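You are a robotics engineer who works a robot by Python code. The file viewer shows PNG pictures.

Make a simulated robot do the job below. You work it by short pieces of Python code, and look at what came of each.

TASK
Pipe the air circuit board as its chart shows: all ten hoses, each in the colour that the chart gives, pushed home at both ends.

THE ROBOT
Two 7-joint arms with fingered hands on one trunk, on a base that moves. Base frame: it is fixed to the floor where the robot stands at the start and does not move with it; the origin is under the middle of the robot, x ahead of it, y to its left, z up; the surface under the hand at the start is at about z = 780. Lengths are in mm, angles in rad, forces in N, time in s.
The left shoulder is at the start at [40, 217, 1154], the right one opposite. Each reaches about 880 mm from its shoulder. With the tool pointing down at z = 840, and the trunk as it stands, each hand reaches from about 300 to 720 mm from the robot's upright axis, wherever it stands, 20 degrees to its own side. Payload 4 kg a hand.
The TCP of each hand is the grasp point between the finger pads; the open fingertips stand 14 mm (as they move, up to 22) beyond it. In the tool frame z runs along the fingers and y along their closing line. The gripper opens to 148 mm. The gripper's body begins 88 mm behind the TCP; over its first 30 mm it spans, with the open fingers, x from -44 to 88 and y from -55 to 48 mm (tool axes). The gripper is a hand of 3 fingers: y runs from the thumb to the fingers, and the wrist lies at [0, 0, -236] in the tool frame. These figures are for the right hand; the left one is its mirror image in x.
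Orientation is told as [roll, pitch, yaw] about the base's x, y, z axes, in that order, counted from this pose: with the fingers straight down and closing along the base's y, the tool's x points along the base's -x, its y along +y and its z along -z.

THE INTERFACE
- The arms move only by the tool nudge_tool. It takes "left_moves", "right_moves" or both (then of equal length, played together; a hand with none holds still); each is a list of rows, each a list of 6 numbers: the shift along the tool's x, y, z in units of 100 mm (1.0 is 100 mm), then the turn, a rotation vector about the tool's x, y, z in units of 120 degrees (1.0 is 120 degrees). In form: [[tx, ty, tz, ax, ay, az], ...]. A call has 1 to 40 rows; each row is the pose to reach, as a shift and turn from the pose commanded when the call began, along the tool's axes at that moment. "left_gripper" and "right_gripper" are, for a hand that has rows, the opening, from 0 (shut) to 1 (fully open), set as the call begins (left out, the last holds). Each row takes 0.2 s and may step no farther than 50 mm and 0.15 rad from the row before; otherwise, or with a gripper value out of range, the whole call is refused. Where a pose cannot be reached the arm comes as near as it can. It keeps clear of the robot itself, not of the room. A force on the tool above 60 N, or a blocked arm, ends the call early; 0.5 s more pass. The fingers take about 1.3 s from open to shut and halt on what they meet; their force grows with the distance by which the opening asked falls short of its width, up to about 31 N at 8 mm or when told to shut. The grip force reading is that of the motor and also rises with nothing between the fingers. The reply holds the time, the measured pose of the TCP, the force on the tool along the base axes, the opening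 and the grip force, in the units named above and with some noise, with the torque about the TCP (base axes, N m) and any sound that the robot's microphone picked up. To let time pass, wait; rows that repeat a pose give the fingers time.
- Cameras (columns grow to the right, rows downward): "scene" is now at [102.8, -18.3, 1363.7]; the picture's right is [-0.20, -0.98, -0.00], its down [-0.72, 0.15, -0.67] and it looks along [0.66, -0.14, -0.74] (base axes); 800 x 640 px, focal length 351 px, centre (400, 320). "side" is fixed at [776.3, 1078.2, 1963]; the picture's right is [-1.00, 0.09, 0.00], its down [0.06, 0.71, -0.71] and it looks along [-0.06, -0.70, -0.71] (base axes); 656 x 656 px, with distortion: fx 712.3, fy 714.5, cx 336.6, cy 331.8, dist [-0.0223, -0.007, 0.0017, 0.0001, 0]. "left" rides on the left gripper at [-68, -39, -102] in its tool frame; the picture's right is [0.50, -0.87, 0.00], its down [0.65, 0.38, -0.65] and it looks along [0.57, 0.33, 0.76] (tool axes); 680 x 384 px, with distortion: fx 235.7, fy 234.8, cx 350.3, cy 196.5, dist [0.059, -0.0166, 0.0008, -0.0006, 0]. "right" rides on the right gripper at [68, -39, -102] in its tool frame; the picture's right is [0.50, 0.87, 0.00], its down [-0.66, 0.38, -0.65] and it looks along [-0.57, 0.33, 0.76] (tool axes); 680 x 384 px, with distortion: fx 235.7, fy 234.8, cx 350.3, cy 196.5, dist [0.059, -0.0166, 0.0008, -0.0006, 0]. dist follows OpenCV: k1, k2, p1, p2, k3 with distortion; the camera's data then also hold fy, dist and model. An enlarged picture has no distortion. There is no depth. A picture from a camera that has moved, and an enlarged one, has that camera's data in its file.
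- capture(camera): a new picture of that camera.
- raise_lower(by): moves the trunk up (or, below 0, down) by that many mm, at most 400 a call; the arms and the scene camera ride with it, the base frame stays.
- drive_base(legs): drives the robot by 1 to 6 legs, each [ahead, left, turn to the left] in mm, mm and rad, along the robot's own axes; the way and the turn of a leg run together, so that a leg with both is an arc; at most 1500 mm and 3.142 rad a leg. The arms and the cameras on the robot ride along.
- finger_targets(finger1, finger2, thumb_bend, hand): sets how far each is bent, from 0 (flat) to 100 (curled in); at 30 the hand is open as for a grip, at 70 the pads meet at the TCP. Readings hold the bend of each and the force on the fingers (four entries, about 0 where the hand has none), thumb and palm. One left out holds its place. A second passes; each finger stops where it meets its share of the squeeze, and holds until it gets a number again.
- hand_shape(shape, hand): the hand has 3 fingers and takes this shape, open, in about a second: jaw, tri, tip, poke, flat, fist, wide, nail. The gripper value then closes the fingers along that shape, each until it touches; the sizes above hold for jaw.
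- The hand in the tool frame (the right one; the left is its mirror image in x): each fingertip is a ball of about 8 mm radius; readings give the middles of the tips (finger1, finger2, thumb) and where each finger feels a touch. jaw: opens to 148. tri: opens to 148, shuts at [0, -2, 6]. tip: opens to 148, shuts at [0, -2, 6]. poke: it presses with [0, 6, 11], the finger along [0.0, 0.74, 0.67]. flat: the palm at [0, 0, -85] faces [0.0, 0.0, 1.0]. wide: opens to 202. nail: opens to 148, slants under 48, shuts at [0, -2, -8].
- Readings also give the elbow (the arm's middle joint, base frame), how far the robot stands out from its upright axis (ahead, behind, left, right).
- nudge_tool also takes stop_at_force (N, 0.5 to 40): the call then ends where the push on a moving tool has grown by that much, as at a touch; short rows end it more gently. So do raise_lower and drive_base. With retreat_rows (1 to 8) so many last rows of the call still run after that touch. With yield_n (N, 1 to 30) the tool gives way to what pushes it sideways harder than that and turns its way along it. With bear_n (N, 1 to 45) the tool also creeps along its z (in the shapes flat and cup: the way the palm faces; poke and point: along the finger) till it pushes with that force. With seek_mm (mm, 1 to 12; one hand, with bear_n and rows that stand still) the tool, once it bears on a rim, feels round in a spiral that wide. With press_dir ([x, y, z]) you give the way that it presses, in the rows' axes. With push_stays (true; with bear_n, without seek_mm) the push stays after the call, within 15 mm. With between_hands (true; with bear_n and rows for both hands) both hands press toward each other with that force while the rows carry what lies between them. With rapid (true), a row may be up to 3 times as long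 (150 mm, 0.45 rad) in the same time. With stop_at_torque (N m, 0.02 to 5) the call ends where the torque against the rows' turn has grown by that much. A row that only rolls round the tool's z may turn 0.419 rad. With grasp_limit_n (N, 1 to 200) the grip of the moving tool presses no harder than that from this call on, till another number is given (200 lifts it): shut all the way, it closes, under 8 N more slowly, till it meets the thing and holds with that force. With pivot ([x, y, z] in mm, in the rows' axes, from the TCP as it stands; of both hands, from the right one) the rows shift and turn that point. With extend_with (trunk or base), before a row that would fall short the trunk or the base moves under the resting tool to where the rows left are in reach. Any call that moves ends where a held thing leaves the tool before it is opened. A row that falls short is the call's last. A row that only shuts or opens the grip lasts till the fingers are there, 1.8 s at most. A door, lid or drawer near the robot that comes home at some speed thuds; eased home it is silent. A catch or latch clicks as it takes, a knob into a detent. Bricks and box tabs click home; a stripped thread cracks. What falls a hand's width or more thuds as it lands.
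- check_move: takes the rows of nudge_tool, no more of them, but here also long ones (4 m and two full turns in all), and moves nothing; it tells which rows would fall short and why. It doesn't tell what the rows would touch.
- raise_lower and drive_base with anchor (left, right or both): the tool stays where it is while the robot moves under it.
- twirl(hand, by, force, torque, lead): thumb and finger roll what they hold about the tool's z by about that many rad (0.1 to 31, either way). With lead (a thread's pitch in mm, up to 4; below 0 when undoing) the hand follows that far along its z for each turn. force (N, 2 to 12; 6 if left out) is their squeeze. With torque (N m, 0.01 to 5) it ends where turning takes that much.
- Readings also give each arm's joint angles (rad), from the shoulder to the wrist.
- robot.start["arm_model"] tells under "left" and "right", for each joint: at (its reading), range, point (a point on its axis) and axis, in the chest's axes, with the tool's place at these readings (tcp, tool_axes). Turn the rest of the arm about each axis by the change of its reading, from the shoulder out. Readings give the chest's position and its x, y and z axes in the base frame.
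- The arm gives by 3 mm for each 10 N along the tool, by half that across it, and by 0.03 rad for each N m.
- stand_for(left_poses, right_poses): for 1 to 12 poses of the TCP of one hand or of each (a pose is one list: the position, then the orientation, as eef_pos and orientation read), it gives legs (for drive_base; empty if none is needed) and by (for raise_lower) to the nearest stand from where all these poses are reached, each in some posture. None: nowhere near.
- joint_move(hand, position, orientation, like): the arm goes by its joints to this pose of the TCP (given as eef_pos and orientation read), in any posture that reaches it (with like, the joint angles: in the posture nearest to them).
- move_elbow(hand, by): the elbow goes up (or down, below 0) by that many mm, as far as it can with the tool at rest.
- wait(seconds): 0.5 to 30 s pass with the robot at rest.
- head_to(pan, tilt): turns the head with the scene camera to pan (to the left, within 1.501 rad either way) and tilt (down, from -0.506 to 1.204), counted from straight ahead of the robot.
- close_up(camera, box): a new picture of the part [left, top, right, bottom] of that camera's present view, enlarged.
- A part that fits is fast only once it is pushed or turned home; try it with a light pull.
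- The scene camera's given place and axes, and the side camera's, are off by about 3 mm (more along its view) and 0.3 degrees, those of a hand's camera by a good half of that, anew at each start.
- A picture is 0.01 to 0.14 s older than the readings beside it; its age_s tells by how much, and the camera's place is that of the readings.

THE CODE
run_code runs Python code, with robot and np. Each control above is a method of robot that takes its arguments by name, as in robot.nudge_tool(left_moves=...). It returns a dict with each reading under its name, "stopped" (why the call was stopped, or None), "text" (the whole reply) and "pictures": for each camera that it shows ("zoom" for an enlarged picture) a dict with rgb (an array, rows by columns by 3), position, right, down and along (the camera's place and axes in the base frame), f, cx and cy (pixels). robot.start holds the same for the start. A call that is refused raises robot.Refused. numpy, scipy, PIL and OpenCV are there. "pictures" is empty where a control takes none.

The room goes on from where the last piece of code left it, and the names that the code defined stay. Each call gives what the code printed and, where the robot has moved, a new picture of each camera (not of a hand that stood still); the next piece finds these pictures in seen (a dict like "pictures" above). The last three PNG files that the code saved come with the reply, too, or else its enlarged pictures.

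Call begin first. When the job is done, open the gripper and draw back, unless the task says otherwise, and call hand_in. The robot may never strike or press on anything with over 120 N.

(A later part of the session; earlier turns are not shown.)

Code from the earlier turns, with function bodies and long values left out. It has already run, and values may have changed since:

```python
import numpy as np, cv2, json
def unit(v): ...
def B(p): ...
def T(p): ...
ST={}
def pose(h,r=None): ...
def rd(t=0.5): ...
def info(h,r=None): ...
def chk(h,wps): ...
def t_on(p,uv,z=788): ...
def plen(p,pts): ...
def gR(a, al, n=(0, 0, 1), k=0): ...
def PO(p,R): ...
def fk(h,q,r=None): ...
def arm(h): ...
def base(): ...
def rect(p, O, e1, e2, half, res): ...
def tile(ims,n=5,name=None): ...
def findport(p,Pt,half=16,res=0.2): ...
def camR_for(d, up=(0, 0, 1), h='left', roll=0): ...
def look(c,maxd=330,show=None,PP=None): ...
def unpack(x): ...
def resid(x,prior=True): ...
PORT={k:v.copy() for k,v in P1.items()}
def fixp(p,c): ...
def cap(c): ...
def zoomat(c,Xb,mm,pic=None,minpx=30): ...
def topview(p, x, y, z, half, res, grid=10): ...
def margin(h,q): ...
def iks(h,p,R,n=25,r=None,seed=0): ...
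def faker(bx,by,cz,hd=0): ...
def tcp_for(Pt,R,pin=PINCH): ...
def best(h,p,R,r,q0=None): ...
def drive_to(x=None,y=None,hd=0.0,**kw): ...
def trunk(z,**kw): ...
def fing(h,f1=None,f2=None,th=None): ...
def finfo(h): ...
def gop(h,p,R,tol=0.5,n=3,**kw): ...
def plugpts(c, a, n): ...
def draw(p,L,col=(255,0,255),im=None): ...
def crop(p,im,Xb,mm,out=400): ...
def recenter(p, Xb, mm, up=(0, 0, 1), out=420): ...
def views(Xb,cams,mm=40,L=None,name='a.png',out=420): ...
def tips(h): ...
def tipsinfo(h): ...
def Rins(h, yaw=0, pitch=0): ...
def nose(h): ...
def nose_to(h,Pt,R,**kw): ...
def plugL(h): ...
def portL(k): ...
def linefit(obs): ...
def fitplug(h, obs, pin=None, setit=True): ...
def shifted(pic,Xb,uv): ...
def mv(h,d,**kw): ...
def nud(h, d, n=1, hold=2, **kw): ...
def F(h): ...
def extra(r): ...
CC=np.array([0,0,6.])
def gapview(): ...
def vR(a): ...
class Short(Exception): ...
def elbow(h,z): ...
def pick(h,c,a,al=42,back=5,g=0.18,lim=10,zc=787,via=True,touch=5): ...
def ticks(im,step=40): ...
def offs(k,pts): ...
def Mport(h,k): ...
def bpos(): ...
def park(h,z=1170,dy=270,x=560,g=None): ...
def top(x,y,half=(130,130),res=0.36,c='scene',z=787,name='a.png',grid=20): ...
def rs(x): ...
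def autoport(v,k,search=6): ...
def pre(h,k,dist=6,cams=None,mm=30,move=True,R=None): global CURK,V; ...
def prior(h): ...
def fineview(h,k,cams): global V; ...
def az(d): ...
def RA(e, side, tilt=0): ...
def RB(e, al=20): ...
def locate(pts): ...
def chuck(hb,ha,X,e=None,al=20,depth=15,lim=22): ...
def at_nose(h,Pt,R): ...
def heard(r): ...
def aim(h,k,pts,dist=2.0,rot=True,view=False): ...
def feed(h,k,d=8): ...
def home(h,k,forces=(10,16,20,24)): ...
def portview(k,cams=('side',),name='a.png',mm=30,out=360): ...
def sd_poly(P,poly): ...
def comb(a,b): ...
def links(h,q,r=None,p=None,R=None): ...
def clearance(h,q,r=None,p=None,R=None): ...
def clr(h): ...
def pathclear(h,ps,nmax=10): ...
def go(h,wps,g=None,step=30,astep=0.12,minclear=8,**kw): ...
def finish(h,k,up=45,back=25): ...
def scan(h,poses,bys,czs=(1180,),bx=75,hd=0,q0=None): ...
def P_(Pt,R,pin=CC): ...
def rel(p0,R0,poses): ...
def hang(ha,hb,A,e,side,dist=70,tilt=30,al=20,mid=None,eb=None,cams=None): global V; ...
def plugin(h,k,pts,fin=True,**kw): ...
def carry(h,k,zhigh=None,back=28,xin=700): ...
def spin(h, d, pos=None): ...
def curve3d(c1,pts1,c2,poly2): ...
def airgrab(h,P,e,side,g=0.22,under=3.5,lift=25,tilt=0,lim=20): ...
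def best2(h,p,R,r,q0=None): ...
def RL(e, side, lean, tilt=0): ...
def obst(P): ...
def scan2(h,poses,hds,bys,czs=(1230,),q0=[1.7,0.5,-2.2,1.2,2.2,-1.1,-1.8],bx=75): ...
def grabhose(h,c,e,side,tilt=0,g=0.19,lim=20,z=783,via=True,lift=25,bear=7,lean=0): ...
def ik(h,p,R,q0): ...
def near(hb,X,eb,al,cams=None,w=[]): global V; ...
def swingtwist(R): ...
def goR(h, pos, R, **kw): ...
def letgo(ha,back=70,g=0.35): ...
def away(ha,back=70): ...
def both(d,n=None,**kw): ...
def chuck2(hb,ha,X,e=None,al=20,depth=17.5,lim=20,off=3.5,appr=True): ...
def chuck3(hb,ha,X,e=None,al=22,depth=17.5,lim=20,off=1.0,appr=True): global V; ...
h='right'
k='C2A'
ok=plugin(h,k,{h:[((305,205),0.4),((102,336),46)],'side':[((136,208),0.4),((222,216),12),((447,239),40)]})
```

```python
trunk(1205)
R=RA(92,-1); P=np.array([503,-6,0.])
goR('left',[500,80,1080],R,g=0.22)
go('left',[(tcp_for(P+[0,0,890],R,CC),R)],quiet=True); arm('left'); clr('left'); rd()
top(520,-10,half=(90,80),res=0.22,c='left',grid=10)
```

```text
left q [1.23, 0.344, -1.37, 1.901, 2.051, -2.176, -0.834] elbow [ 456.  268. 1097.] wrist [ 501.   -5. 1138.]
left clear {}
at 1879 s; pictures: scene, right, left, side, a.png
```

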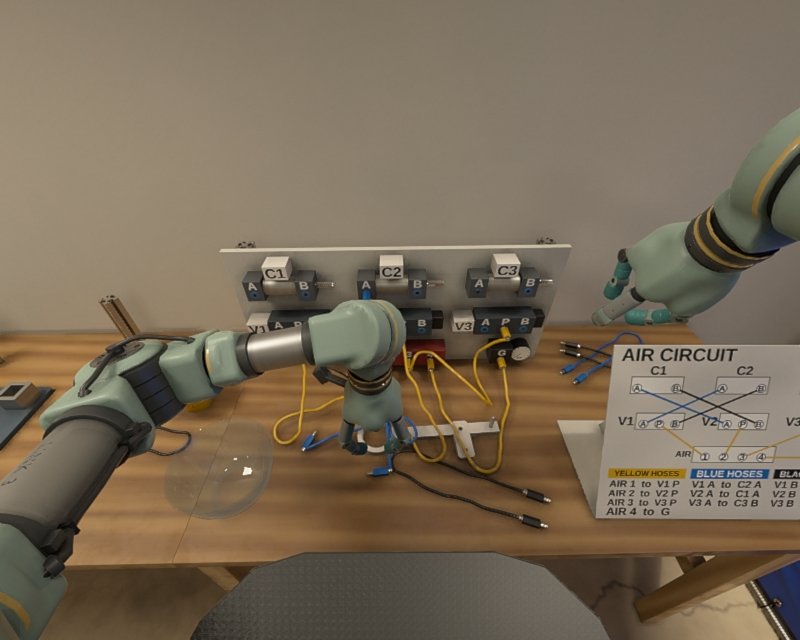

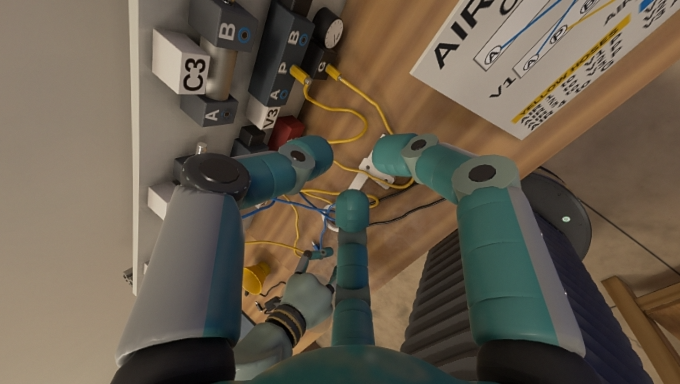

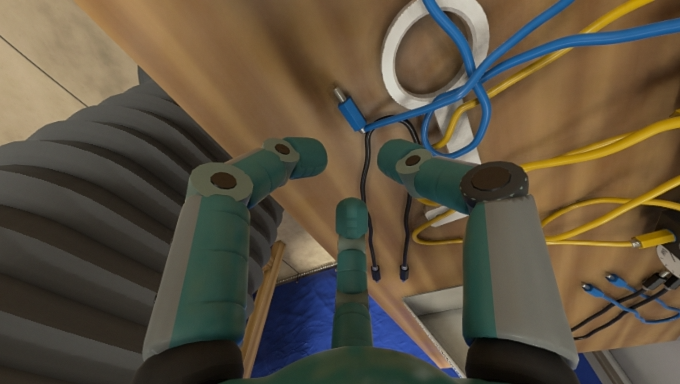

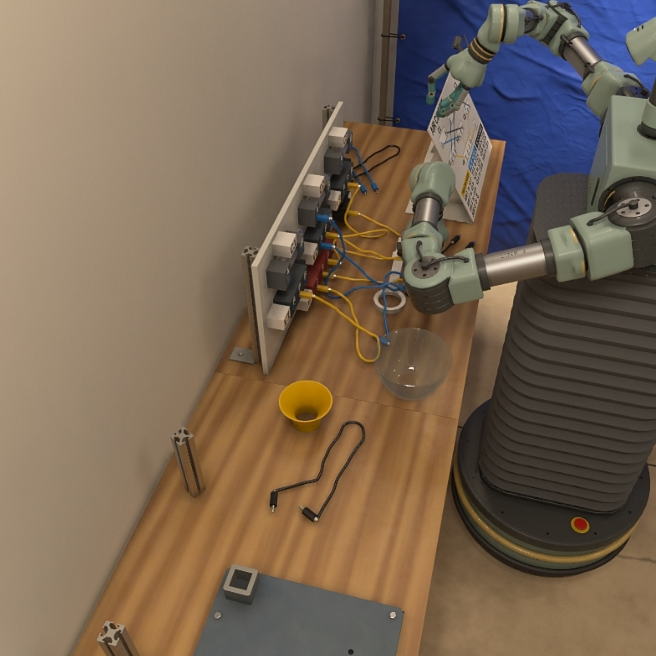

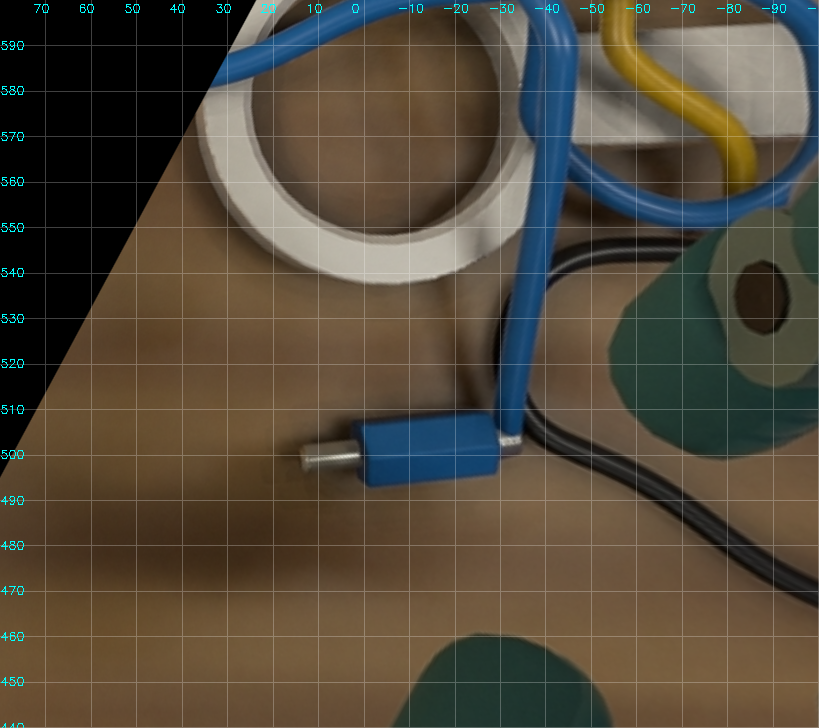

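```python
grabhose('left',(501,-11),93,-1,via=False,g=0.22,lift=25,lim=12)
finfo('left')
```

```text
low elbow [ 421.  257. 1022.]
  low elbow [ 422.  258. 1021.]
  low elbow [ 423.  259. 1023.]
left clear {}
  low elbow [ 416.  254. 1014.]
down: tips [[486.1, 7.5, 788.9], [489.7, -33.8, 790.4], [523.6, -11.5, 789.5]] F [-0.3  0.5  6.4] [3.8, 3.4, 0.1, 0.0, 2.1, 0.0]
shut z [789.6 790.8 789.5] [-1.1  1.2  6.6]
left clear {}
tips [[-11.7, 6.7, 4.1], [11.3, 7.5, 5.2], [0.0, -13.0, 4.7]] w 16.4 None
left bend [68.0, 67.0, 66.0] tips [[-11.7, 6.7, 4.1], [11.3, 7.5, 5.2], [0.0, -13.0, 4.7]] ff [5.6, 5.0, 0.0, 0.0, 8.0, 0.0] gf 8.6 [('left_touch', [[-11.4, 1.2, 9.9], [11.8, 1.6, 12.4], [0.6, -7.6, 7.8]])]
at 1891 s; pictures: scene, left, side
```

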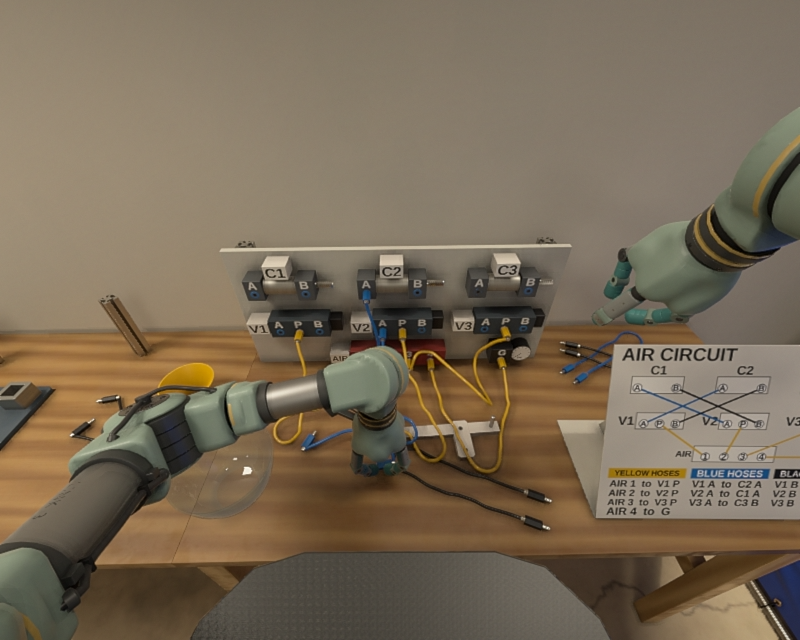

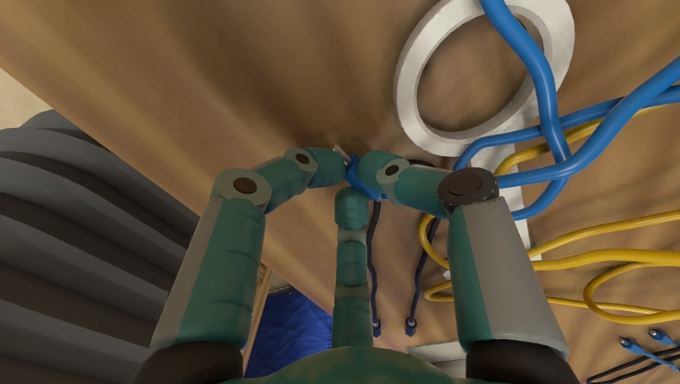

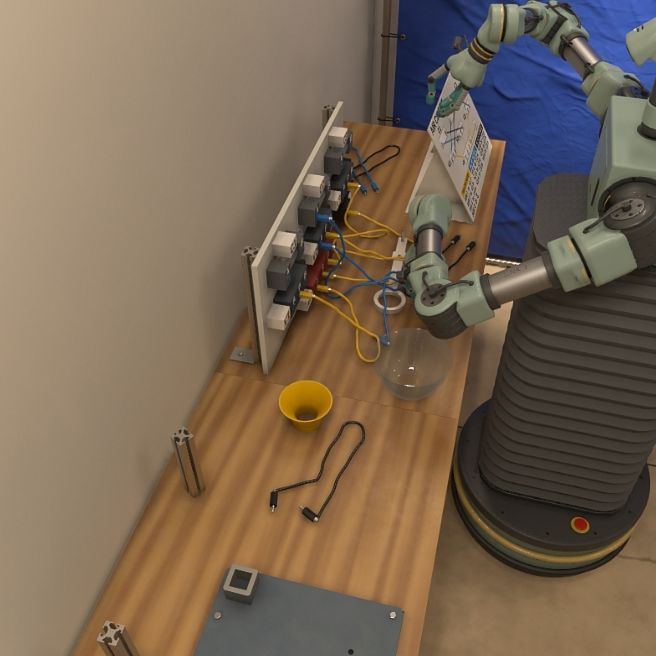

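```python
elbow('left',1120)
R=pose('left')[1]
go('left',[(B([470,30,840]),R),(B([415,62,815]),R)],step=12,quiet=True)
go('left',[(B([412,64,792]),R)],step=3,stop_at_force=3,quiet=True); print(F('left'),np.array(tips('left')).round())
nud('left',[0,0,0],hold=5,left_gripper=0.22); nud('left',[0,0,60],n=4)
goR('left',[490,60,960],RA(170,-1),g=0.19); arm('left'); rd()
top(500,30,half=(110,120),res=0.3,c='left',grid=10); top(500,30,half=(110,120),res=0.3,c='scene',grid=10,name='b.png')
```

```text
left q [1.335, 0.321, -1.763, 1.81, 1.772, -1.641, -1.044] elbow [ 464.  258. 1117.] wrist [ 498.  -12. 1054.]
[ 0.44 -0.06  1.2 ] [[406.  74. 794.]
 [407.  53. 793.]
 [424.  65. 795.]]
left q [1.799, 0.515, -1.895, 2.08, 2.093, -1.541, 0.241] elbow [ 446.  328. 1272.] wrist [ 485.   62. 1198.]
at 1904 s; pictures: scene, left, side, a.png, b.png
```

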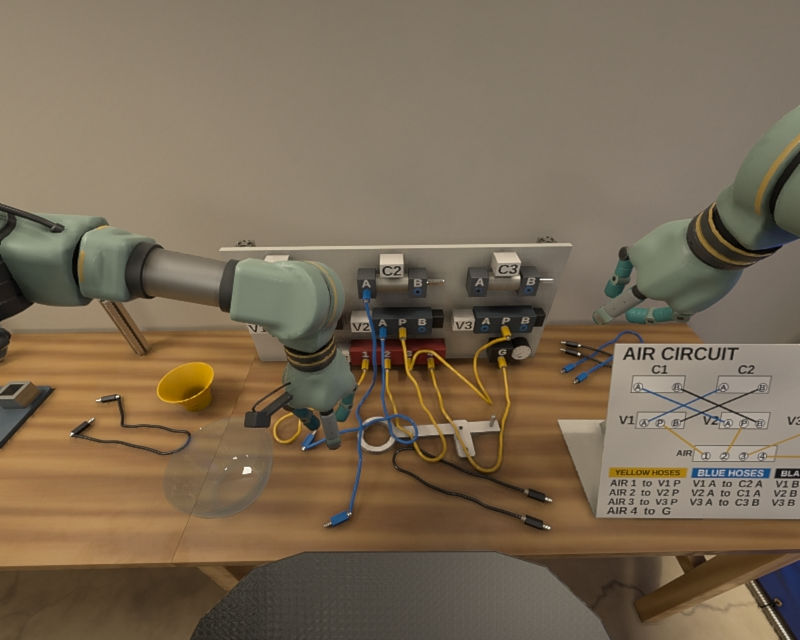

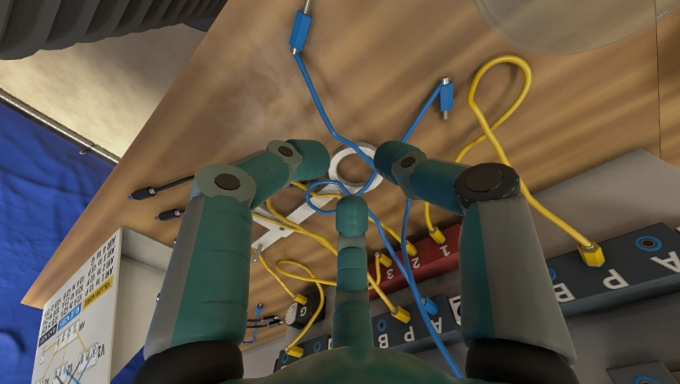

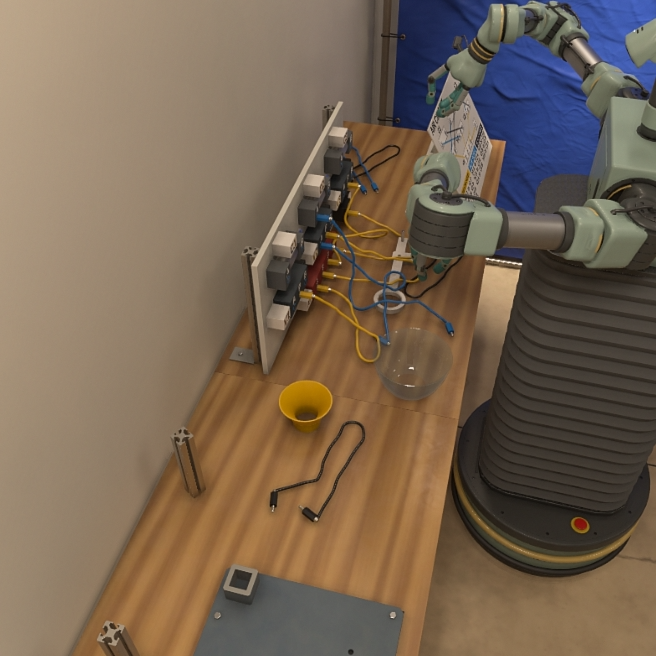

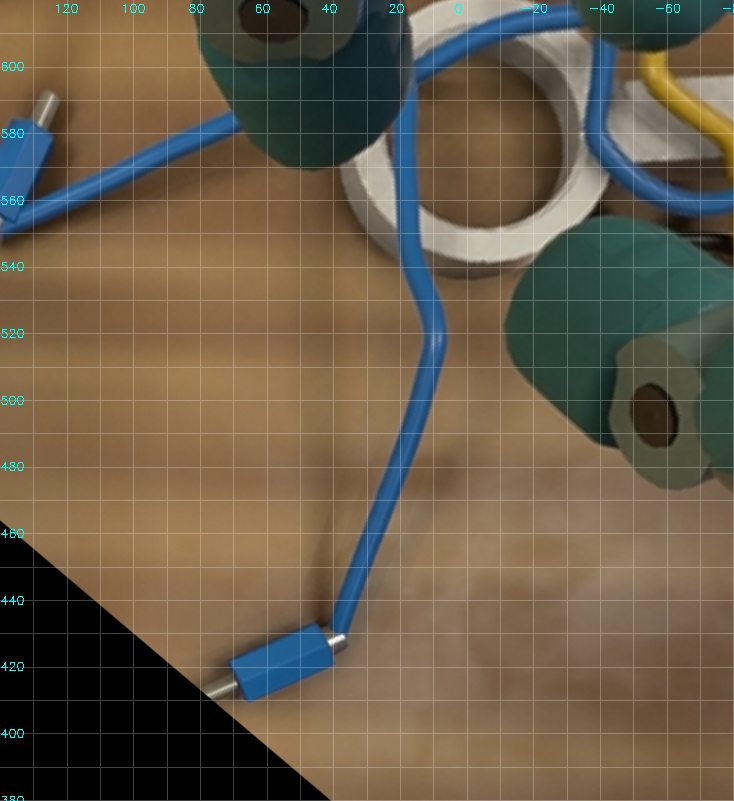

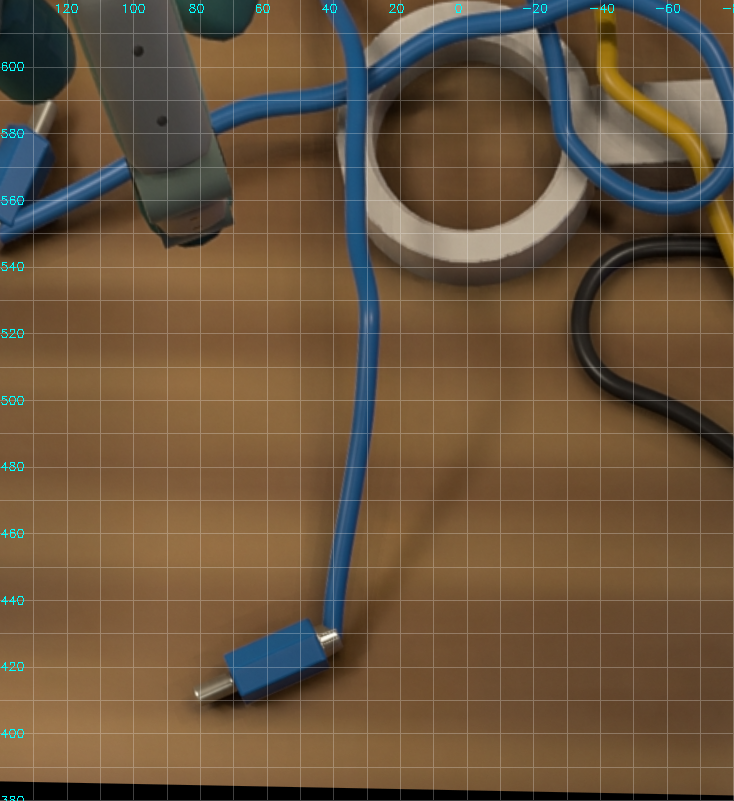

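```python
def tri_top(c1,pts1,c2,poly2,z=787,pics=None):
    # points given as (x,y) read off the top views (plane z) of two cameras
    p1=cap(c1)['position']; p2=cap(c2)['position']; poly2=np.array(poly2,float)
    S=np.concatenate([np.linspace(poly2[i],poly2[i+1],40) for i in range(len(poly2)-1)]); out=[]
    for q in pts1:
        v=unit(B([q[0],q[1],z])-p1); bst=None
        for s in S:
            w=unit(B([s[0],s[1],z])-p2); n=unit(np.cross(v,w)); d=abs((p2-p1)@n)
            if bst is None or d<bst[0]: bst=(d,s,w)
        d,s,w=bst; t=np.linalg.lstsq(np.c_[v,-w],p2-p1,rcond=None)[0]; X=T((p1+v*t[0]+p2+w*t[1])/2); out.append(X); print(q,s.round(),X.round(1),round(d,2))
    return np.array(out)
C=tri_top('left',[(432,37.5),(460,27),(480,20),(500,13),(518,9),(540,16),(560,17)],'scene',[(425,41),(432,40.5),(460,36),(480,32.5),(500,30),(526,29),(545,32.5),(600,33)])
```

```text
(432, 37.5) [434.  40.] [431.8  39.2 793.3] 0.28
(460, 27) [466.  35.] [457.9  32.6 805.8] 0.0
(480, 20) [488.  32.] [475.2  28.4 813.2] 0.09
(500, 13) [509.  30.] [490.8  25.4 823.1] 0.23
(518, 9) [527.  29.] [504.4  24.2 829.1] 0.11
(540, 16) [546.  33.] [525.6  28.1 823.3] 0.32
(560, 17) [565.  33.] [543.8  28.5 821.7] 0.39
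at 1904 s; pictures: none, as the robot has not moved
```

```python
airgrab('left',(502,24.5,827.5),174,-1)
finfo('left')
```

```text
down: tips [[479.0, 16.8, 825.7], [521.4, 12.3, 825.4], [504.6, 50.9, 825.8]] F [-0.3 -0.1 -0.4] None
tips [[-9.5, 7.2, 7.8], [9.0, 5.6, 7.4], [-0.5, -7.8, 7.6]] w 0.3 None
left bend [68.0, 68.0, 70.0] tips [[-9.5, 7.2, 7.8], [9.0, 5.6, 7.4], [-0.5, -7.8, 7.6]] ff [0.0, 0.1, 0.1, 0.0, 0.0, 0.1] gf 20.4 []
at 1914 s; pictures: scene, left, side
```

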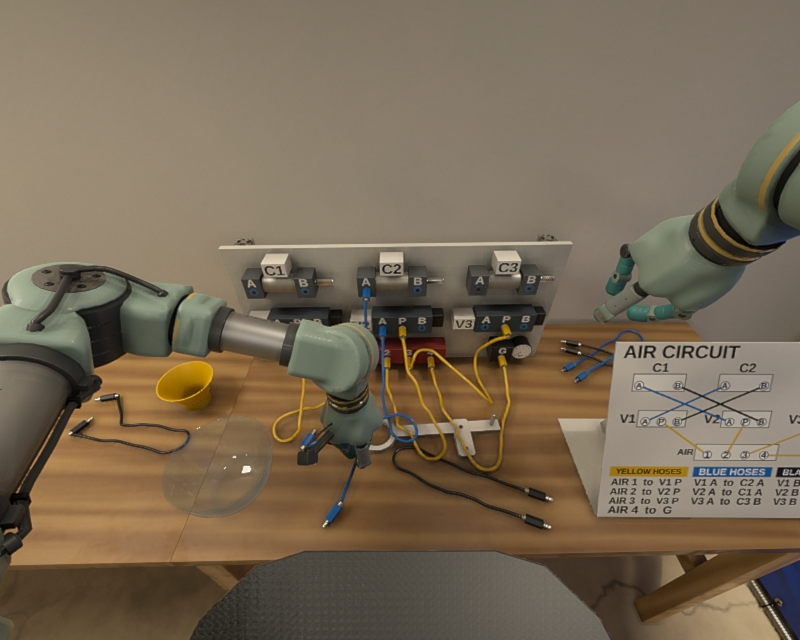

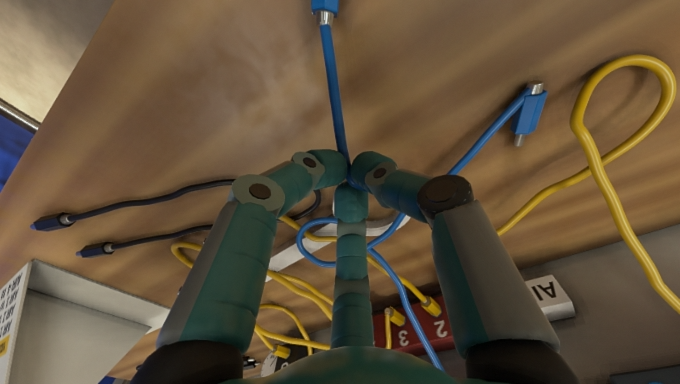

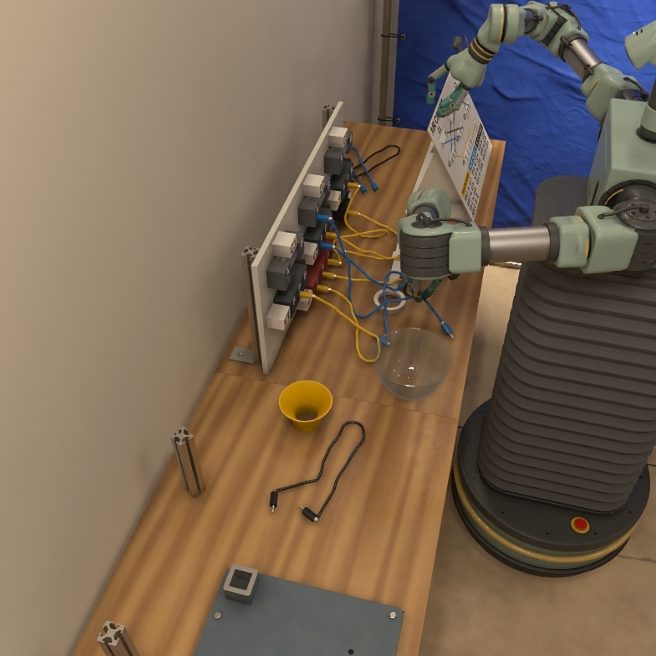

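```python
go('left',[(B([505,40,930]),RA(185,-1)),(B([530,80,1030]),RA(225,-1,15)),(B([550,110,1100]),RA(265,-1,30))],step=15,astep=0.07,quiet=True); arm('left')
drive_to(75,70,anchor='left'); rd(1)
A=T(pose('left')[0]); V=views(B(A+[0,-70,0]),['left','scene'],90,out=400)
```

```text
left q [2.066, 0.843, -1.965, 1.794, 2.653, -1.325, 1.065] elbow [ 359.  429. 1318.] wrist [ 557.  232. 1305.]
base [72.6 64.4] -0.016 chest z 1207.6
at 1925 s; pictures: scene, right, left, side, a.png
```

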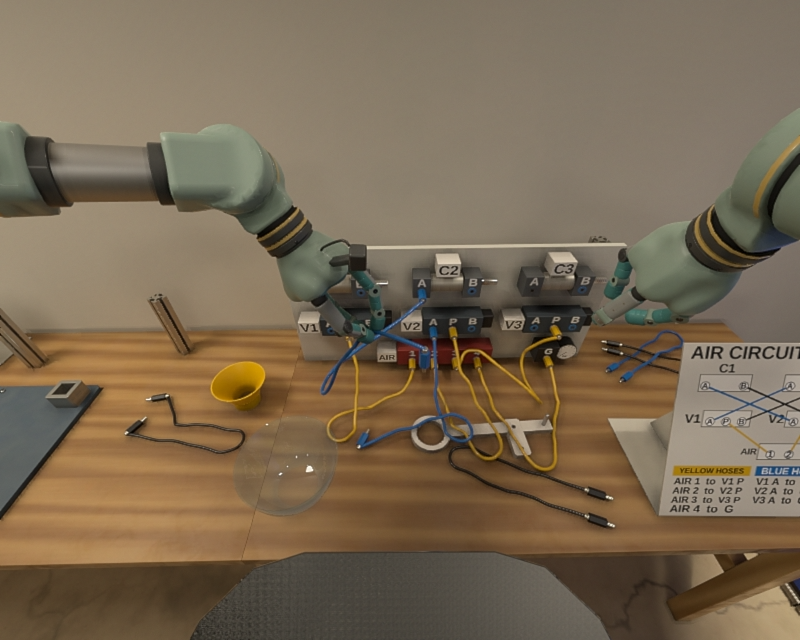

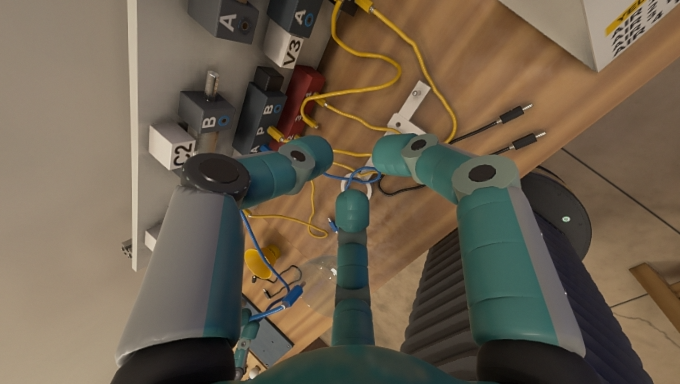

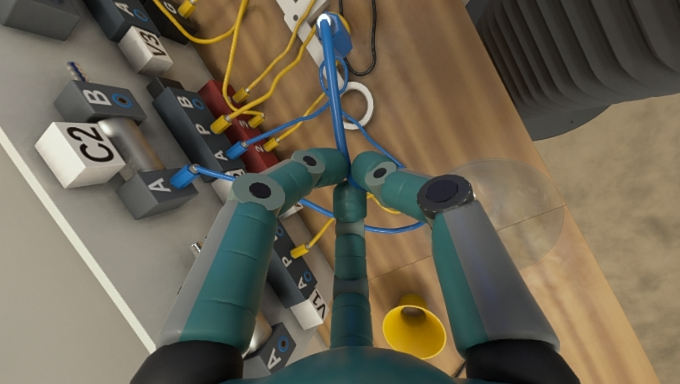

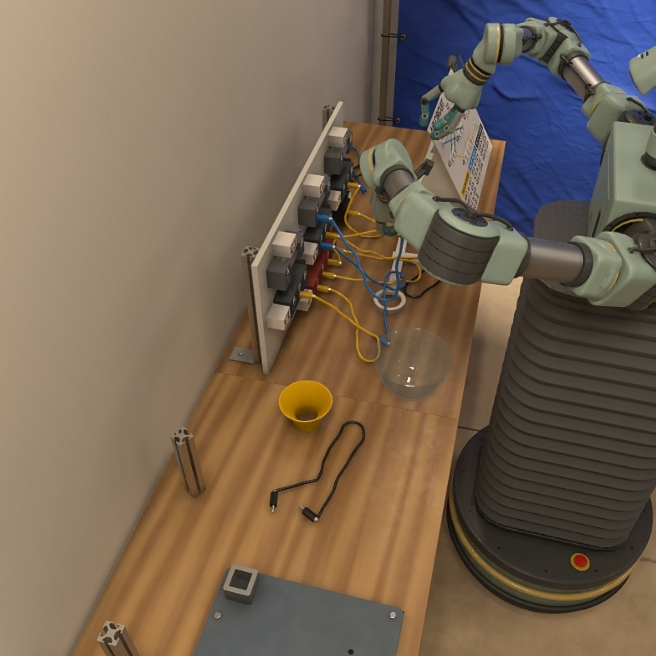

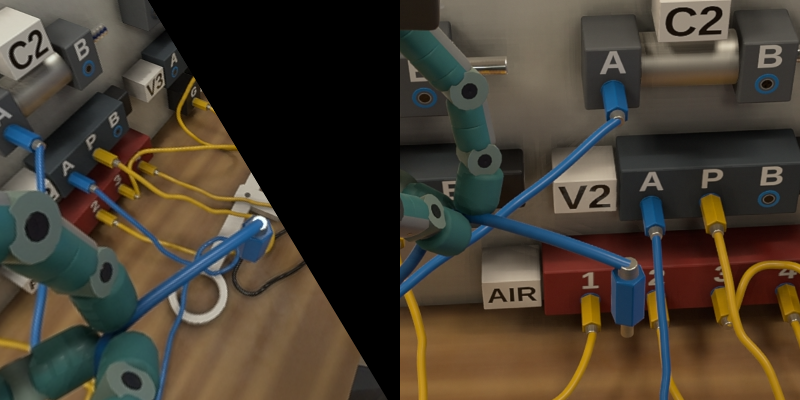

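```python
X=locate({'left':[((260,223),0)],'scene':[((229,264),0),((227,335),45.5)]})
d=X-A; e=np.degrees(np.arctan2(d[1],d[0])); print(e)
goR('right',X+az(e)*130+[0,0,30],RB(e,22),g=0.4)
near('right',X,e,22,cams=['right','scene','left'])
```

```text
ferrule top [ 522.44   25.85 1084.  ] res 0.5
-108.6380647992123
right q [1.929, 0.794, -1.651, 2.138, 2.251, -1.424, 0.489] elbow [ 368. -391. 1304.] wrist [ 464. -129. 1317.]
at 1932 s; pictures: scene, right, side, a.png
```

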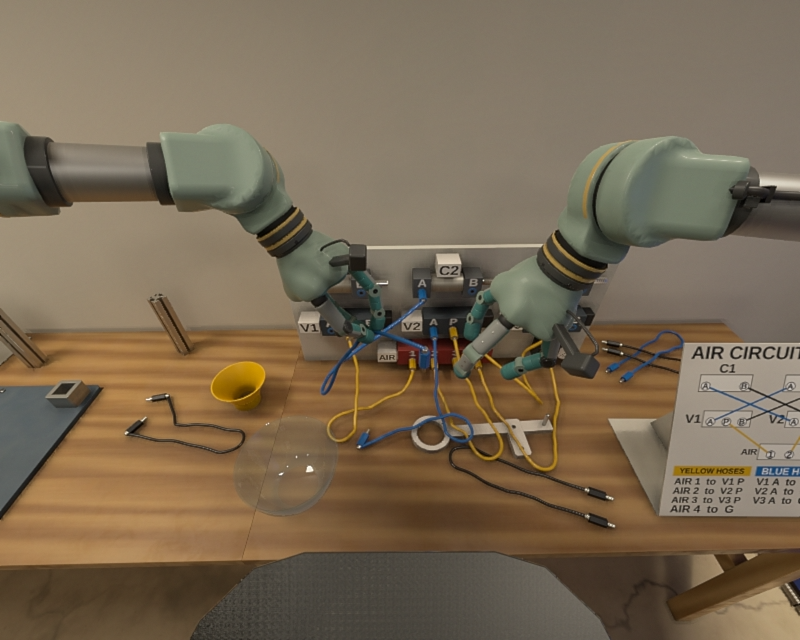

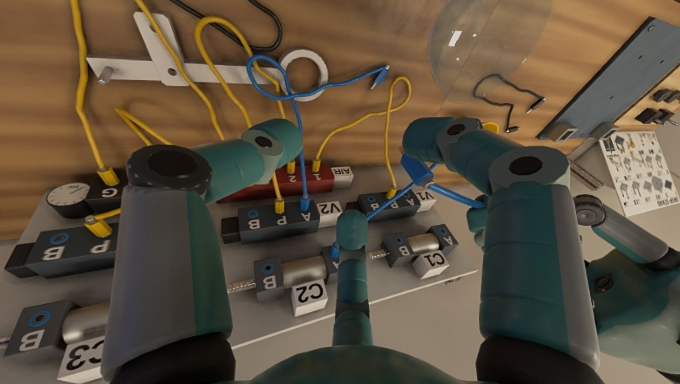

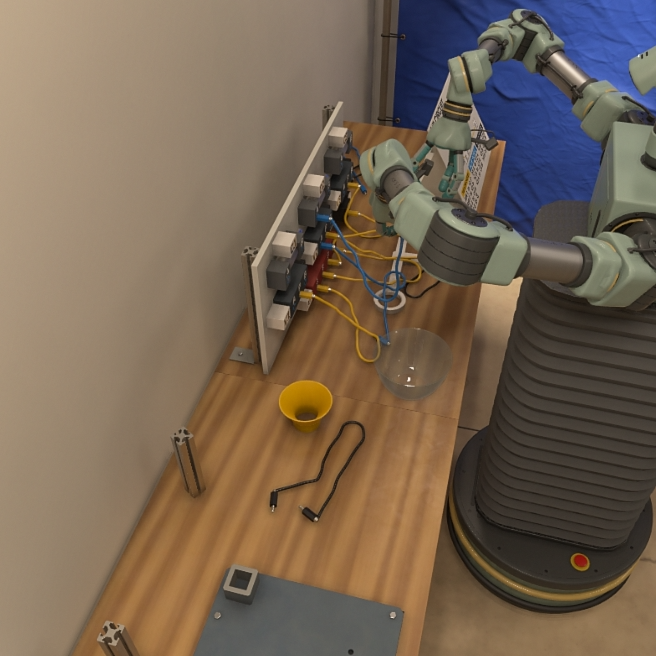

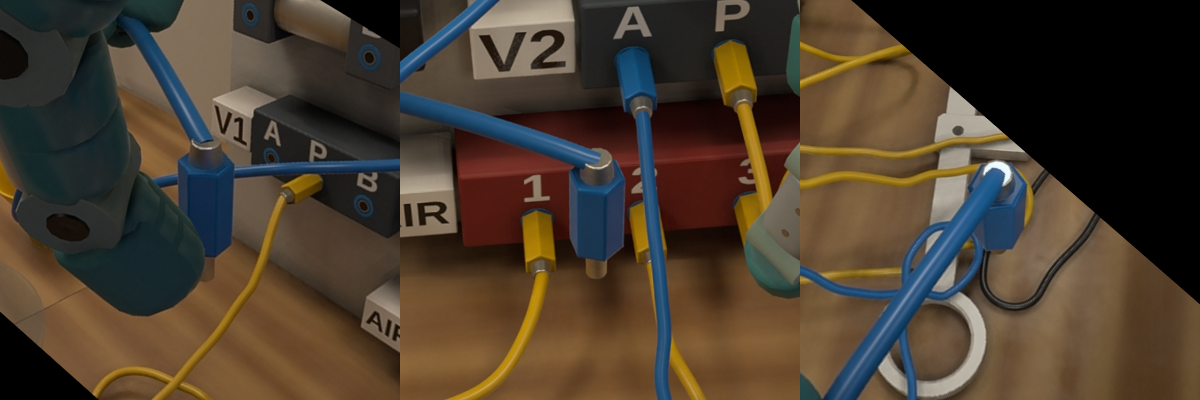

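```python
X=locate({'right':[((205,143),0),((205,278),45.5)],'scene':[((198,158),0),((196,274),45.5)],'left':[((197,175),0)]})
chuck3('right','left',X)
```

```text
ferrule top [ 523.66   26.52 1084.79] res 1.3
hose azimuth -108 dist 85.0 dz -14.0
right bend [68.0, 68.0, 66.0] tips [[11.1, 6.5, 4.2], [-11.0, 5.4, 4.9], [-0.2, -13.7, 5.1]] ff [5.9, 5.9, 0.0, 0.1, 3.4, 0.0] gf 7.6 [('right_touch', [[5.9, 3.2, 5.0], [-5.2, 2.4, 4.5], [0.1, -7.7, 6.9]])]
right bend [68.0, 69.0, 66.0] tips [[10.9, 5.8, 5.7], [-10.0, 4.6, 5.1], [0.1, -12.2, 5.4]] ff [18.0, 17.7, 0.1, 0.1, 15.5, 0.0] gf 19.9 [('right_touch', [[6.2, 2.2, 4.1], [-6.5, 2.9, 4.2], [-0.4, -7.0, 5.6]])]
at 1942 s; pictures: scene, right, side, a.png
```

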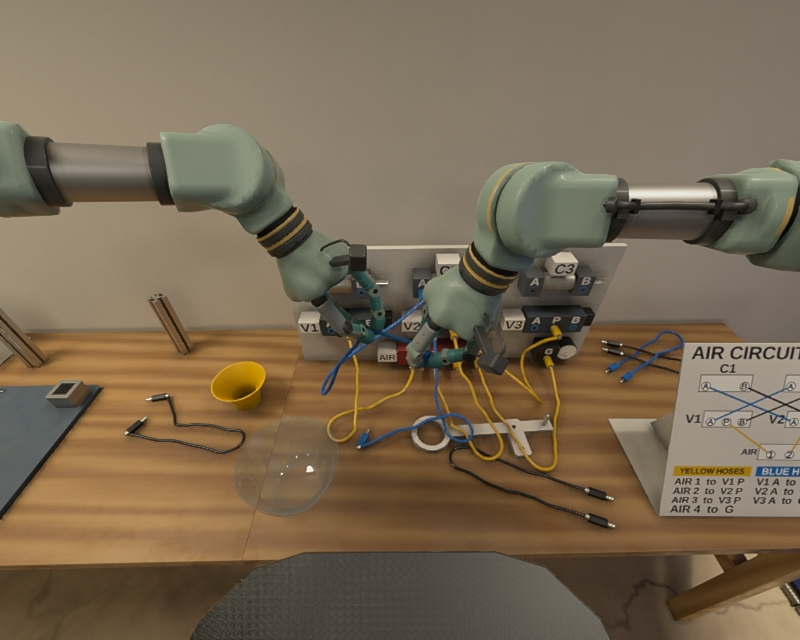

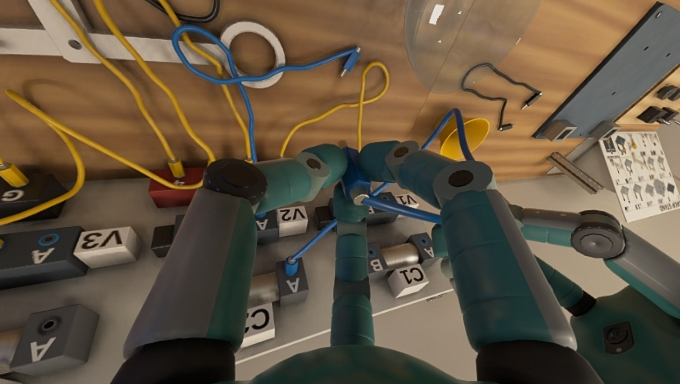

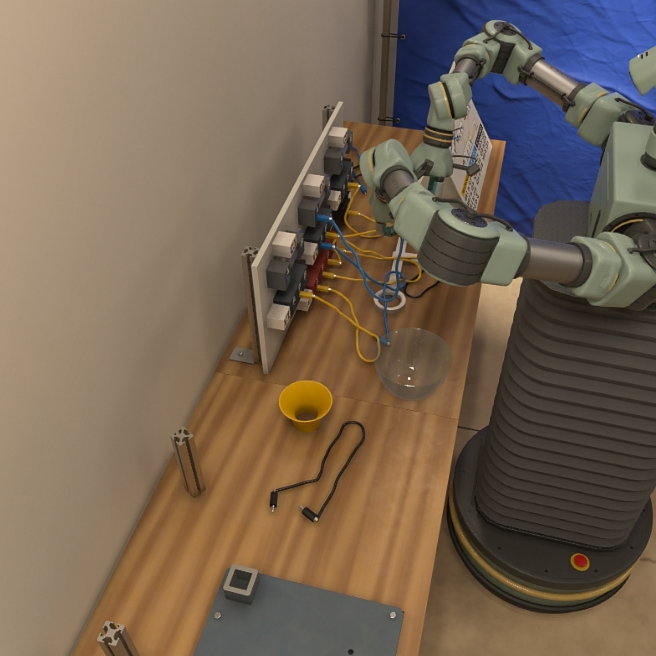

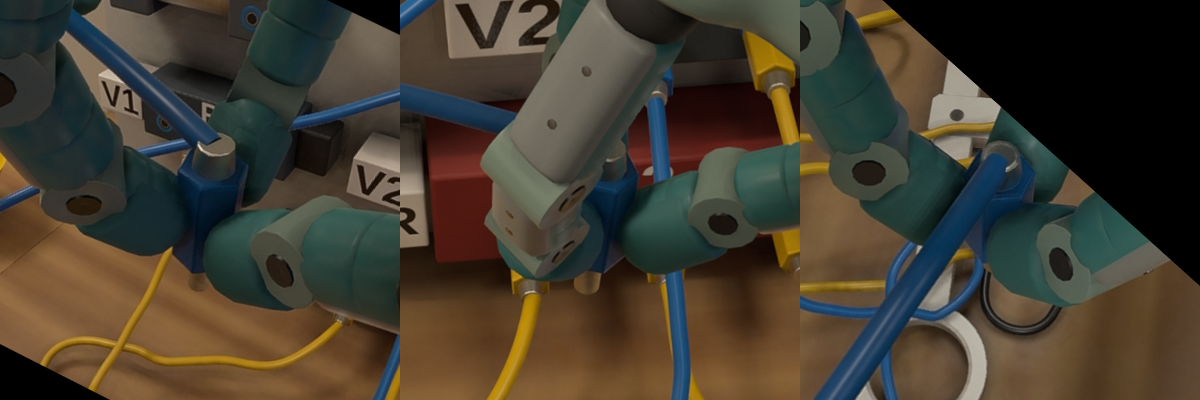

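```python
fitplug('right',[(V['right'],(215,145),46),(V['right'],(198,285),0.4),(V['scene'],(186,287),0.4),(V['left'],(200,156),46)])
nud('left',[0,0,0],hold=5,left_gripper=0.35); away('left')
h='right';k='V1A'; Ri=Rins(h)
scan(h,[at_nose(h,PORT[k]-[28,0,0],Ri),at_nose(h,PORT[k]+[12,0,0],Ri)],[140,200,260],czs=(1200,),q0=np.array(ST['r']['right_joint angles']))
drive_to(75,200,anchor='right'); finfo(h)
```

```text
nose [-0.69 -9.23 32.5 ] ax [ 0.02 -0.27  0.96] world [ 525.3    29.01 1038.82] [ 0.02  0.12 -0.99] res 0.6
right 140 1200 ok m0.43 q7 -0.6 elz 1091 bowl (38, 'body') | ok m0.42 q7 -0.7 elz 1092 bowl (50, 'wrist')
right 200 1200 ok m0.58 q7 -0.6 elz 1095 bowl (38, 'body') | ok m0.58 q7 -0.7 elz 1098 bowl (50, 'wrist')
right 260 1200 ok m0.58 q7 -0.6 elz 1096 bowl (38, 'body') | ok m0.60 q7 -0.7 elz 1101 bowl (50, 'wrist')
base [ 73.3 204.9] 0.001 chest z 1207.5
right bend [68.0, 69.0, 66.0] tips [[10.9, 5.8, 5.7], [-10.0, 4.6, 5.1], [0.1, -12.2, 5.4]] ff [17.8, 17.9, 0.0, 0.1, 16.5, 0.0] gf 20.0 [('right_touch', [[5.9, 3.5, 4.4], [-5.7, 2.7, 3.8], [0.7, -6.8, 6.1]])]
at 1953 s; pictures: scene, left, side
```

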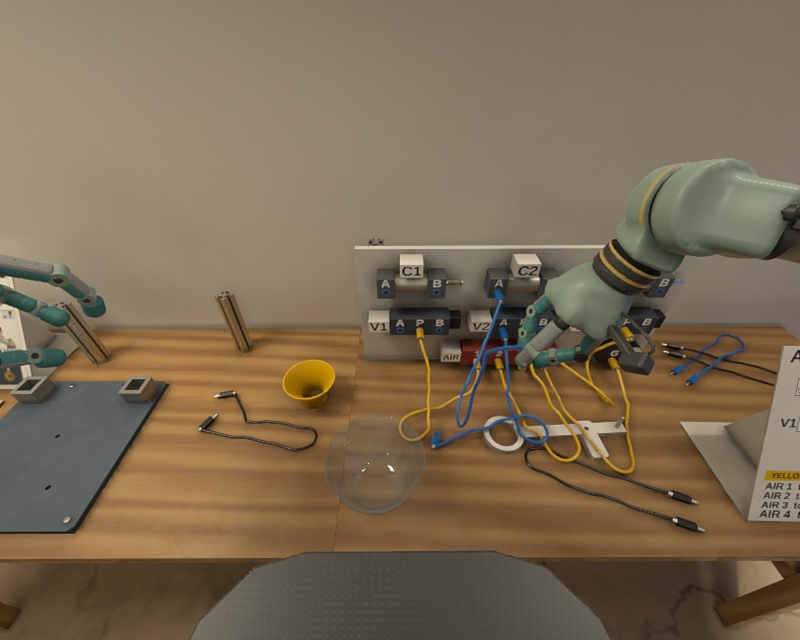

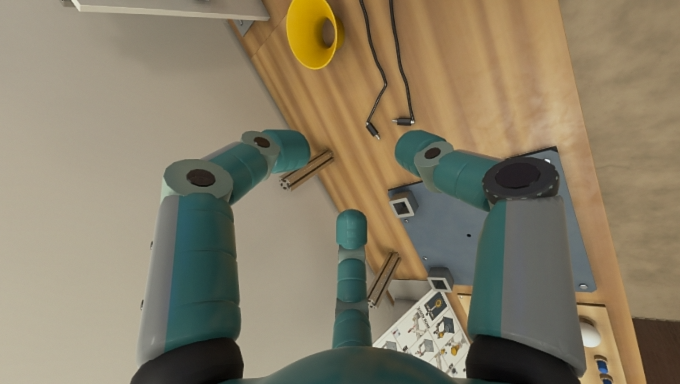

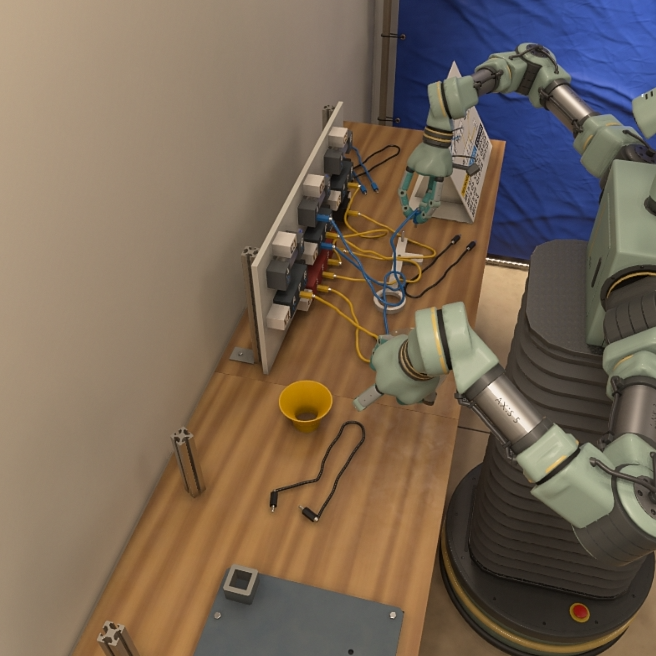

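```python
carry(h,k,zhigh=1000); finfo(h); pre(h,k,6,cams=[h,'side'])
```

```text
right q [1.468, 0.112, -2.217, 1.778, 0.67, -1.922, -0.307] elbow [ 477.  -22. 1150.] wrist [456. 201. 983.]
right clear {'bowl': (38, 'body')}
right bend [68.0, 69.0, 66.0] tips [[10.9, 5.8, 5.7], [-10.0, 4.6, 5.1], [0.3, -10.7, 4.2]] ff [17.8, 17.9, 0.1, 0.0, 17.4, 0.0] gf 19.9 [('right_touch', [[5.5, 2.3, 4.7], [-6.4, 2.5, 3.9], [-0.5, -6.9, 4.6]])]
right port shift [-13.   4.] 0.66 right port [315. 173.] nose [299. 193.] crimp [ 81. 347.]
side port [ 49. 205.] nose [104. 210.] crimp [453. 288.]
at 1964 s; pictures: scene, right, side, a.png
```

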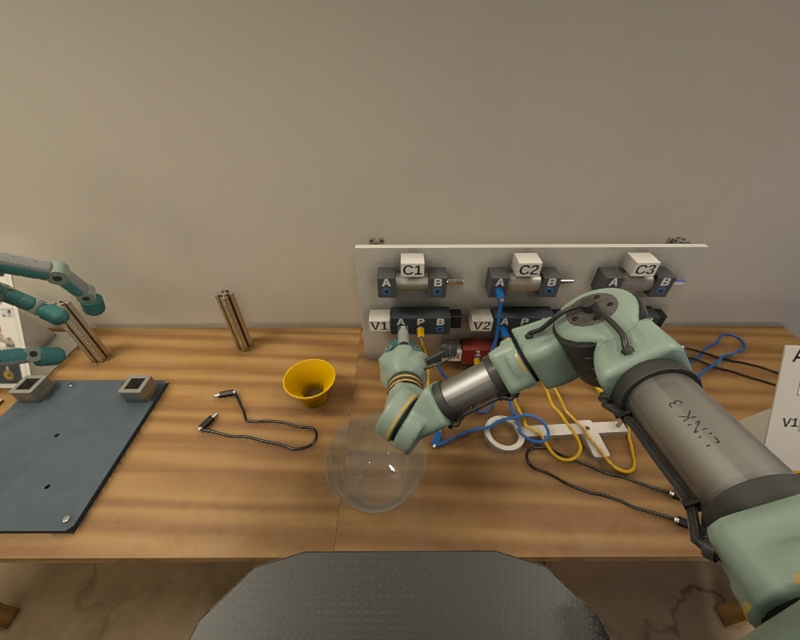

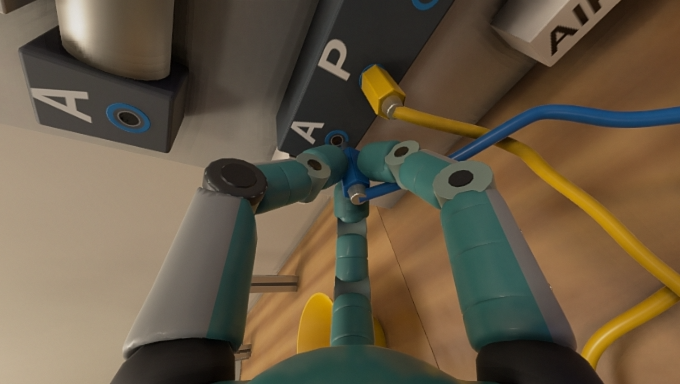

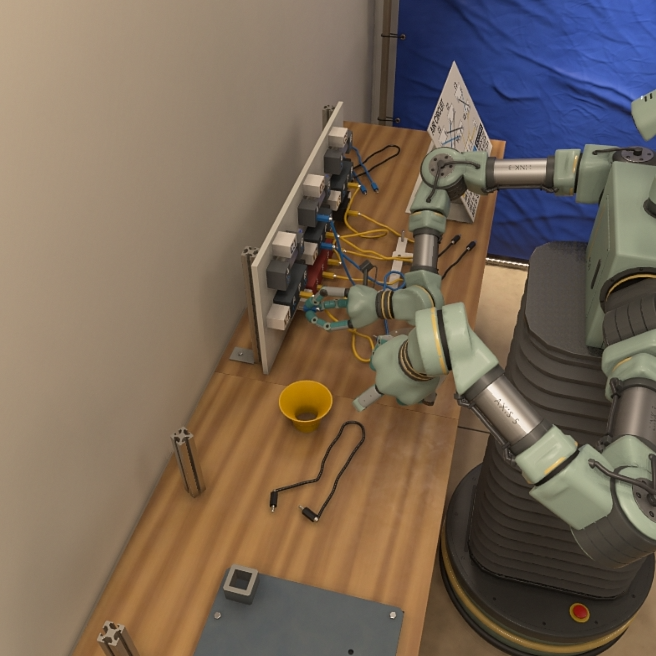

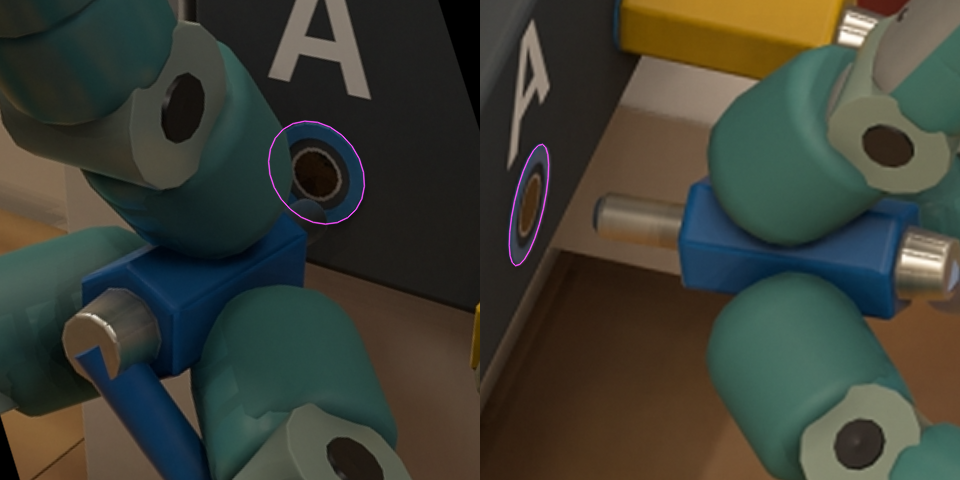

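```python
ok=plugin(h,k,{h:[((307,217),0.4),((92,347),46)],'side':[((120,214),0.4),((205,226),12),((472,268),46)]})
if ok: portview(k,('side',h))
```

```text
nose [ 1.54 -6.71 31.91] ax [ 0.02 -0.18  0.98] world [740.32 201.78 914.46] [ 1.    0.   -0.08] res 0.4
tool z [ 0.98  0.01 -0.18]
right clear {'bowl': (36, 'wrist')}
feed [ 5.3 -1.1 -2. ] F [-3.2 -0.6  0.3] None []
10 [5.7 1.3 1.3] [-6.2 -1.5  0.4] [-0.01  0.02 -0.02] None []
16 [11.7  1.5  1.3] [-11.5  -1.5   0.5] [-0.04  0.06  0.04] None ['heard: snap']
snap True
pull [ 4.1  1.7 -0.1]
held True F after [0.3 0.1 0.2]
at 1978 s; pictures: scene, right, side, a.png
```

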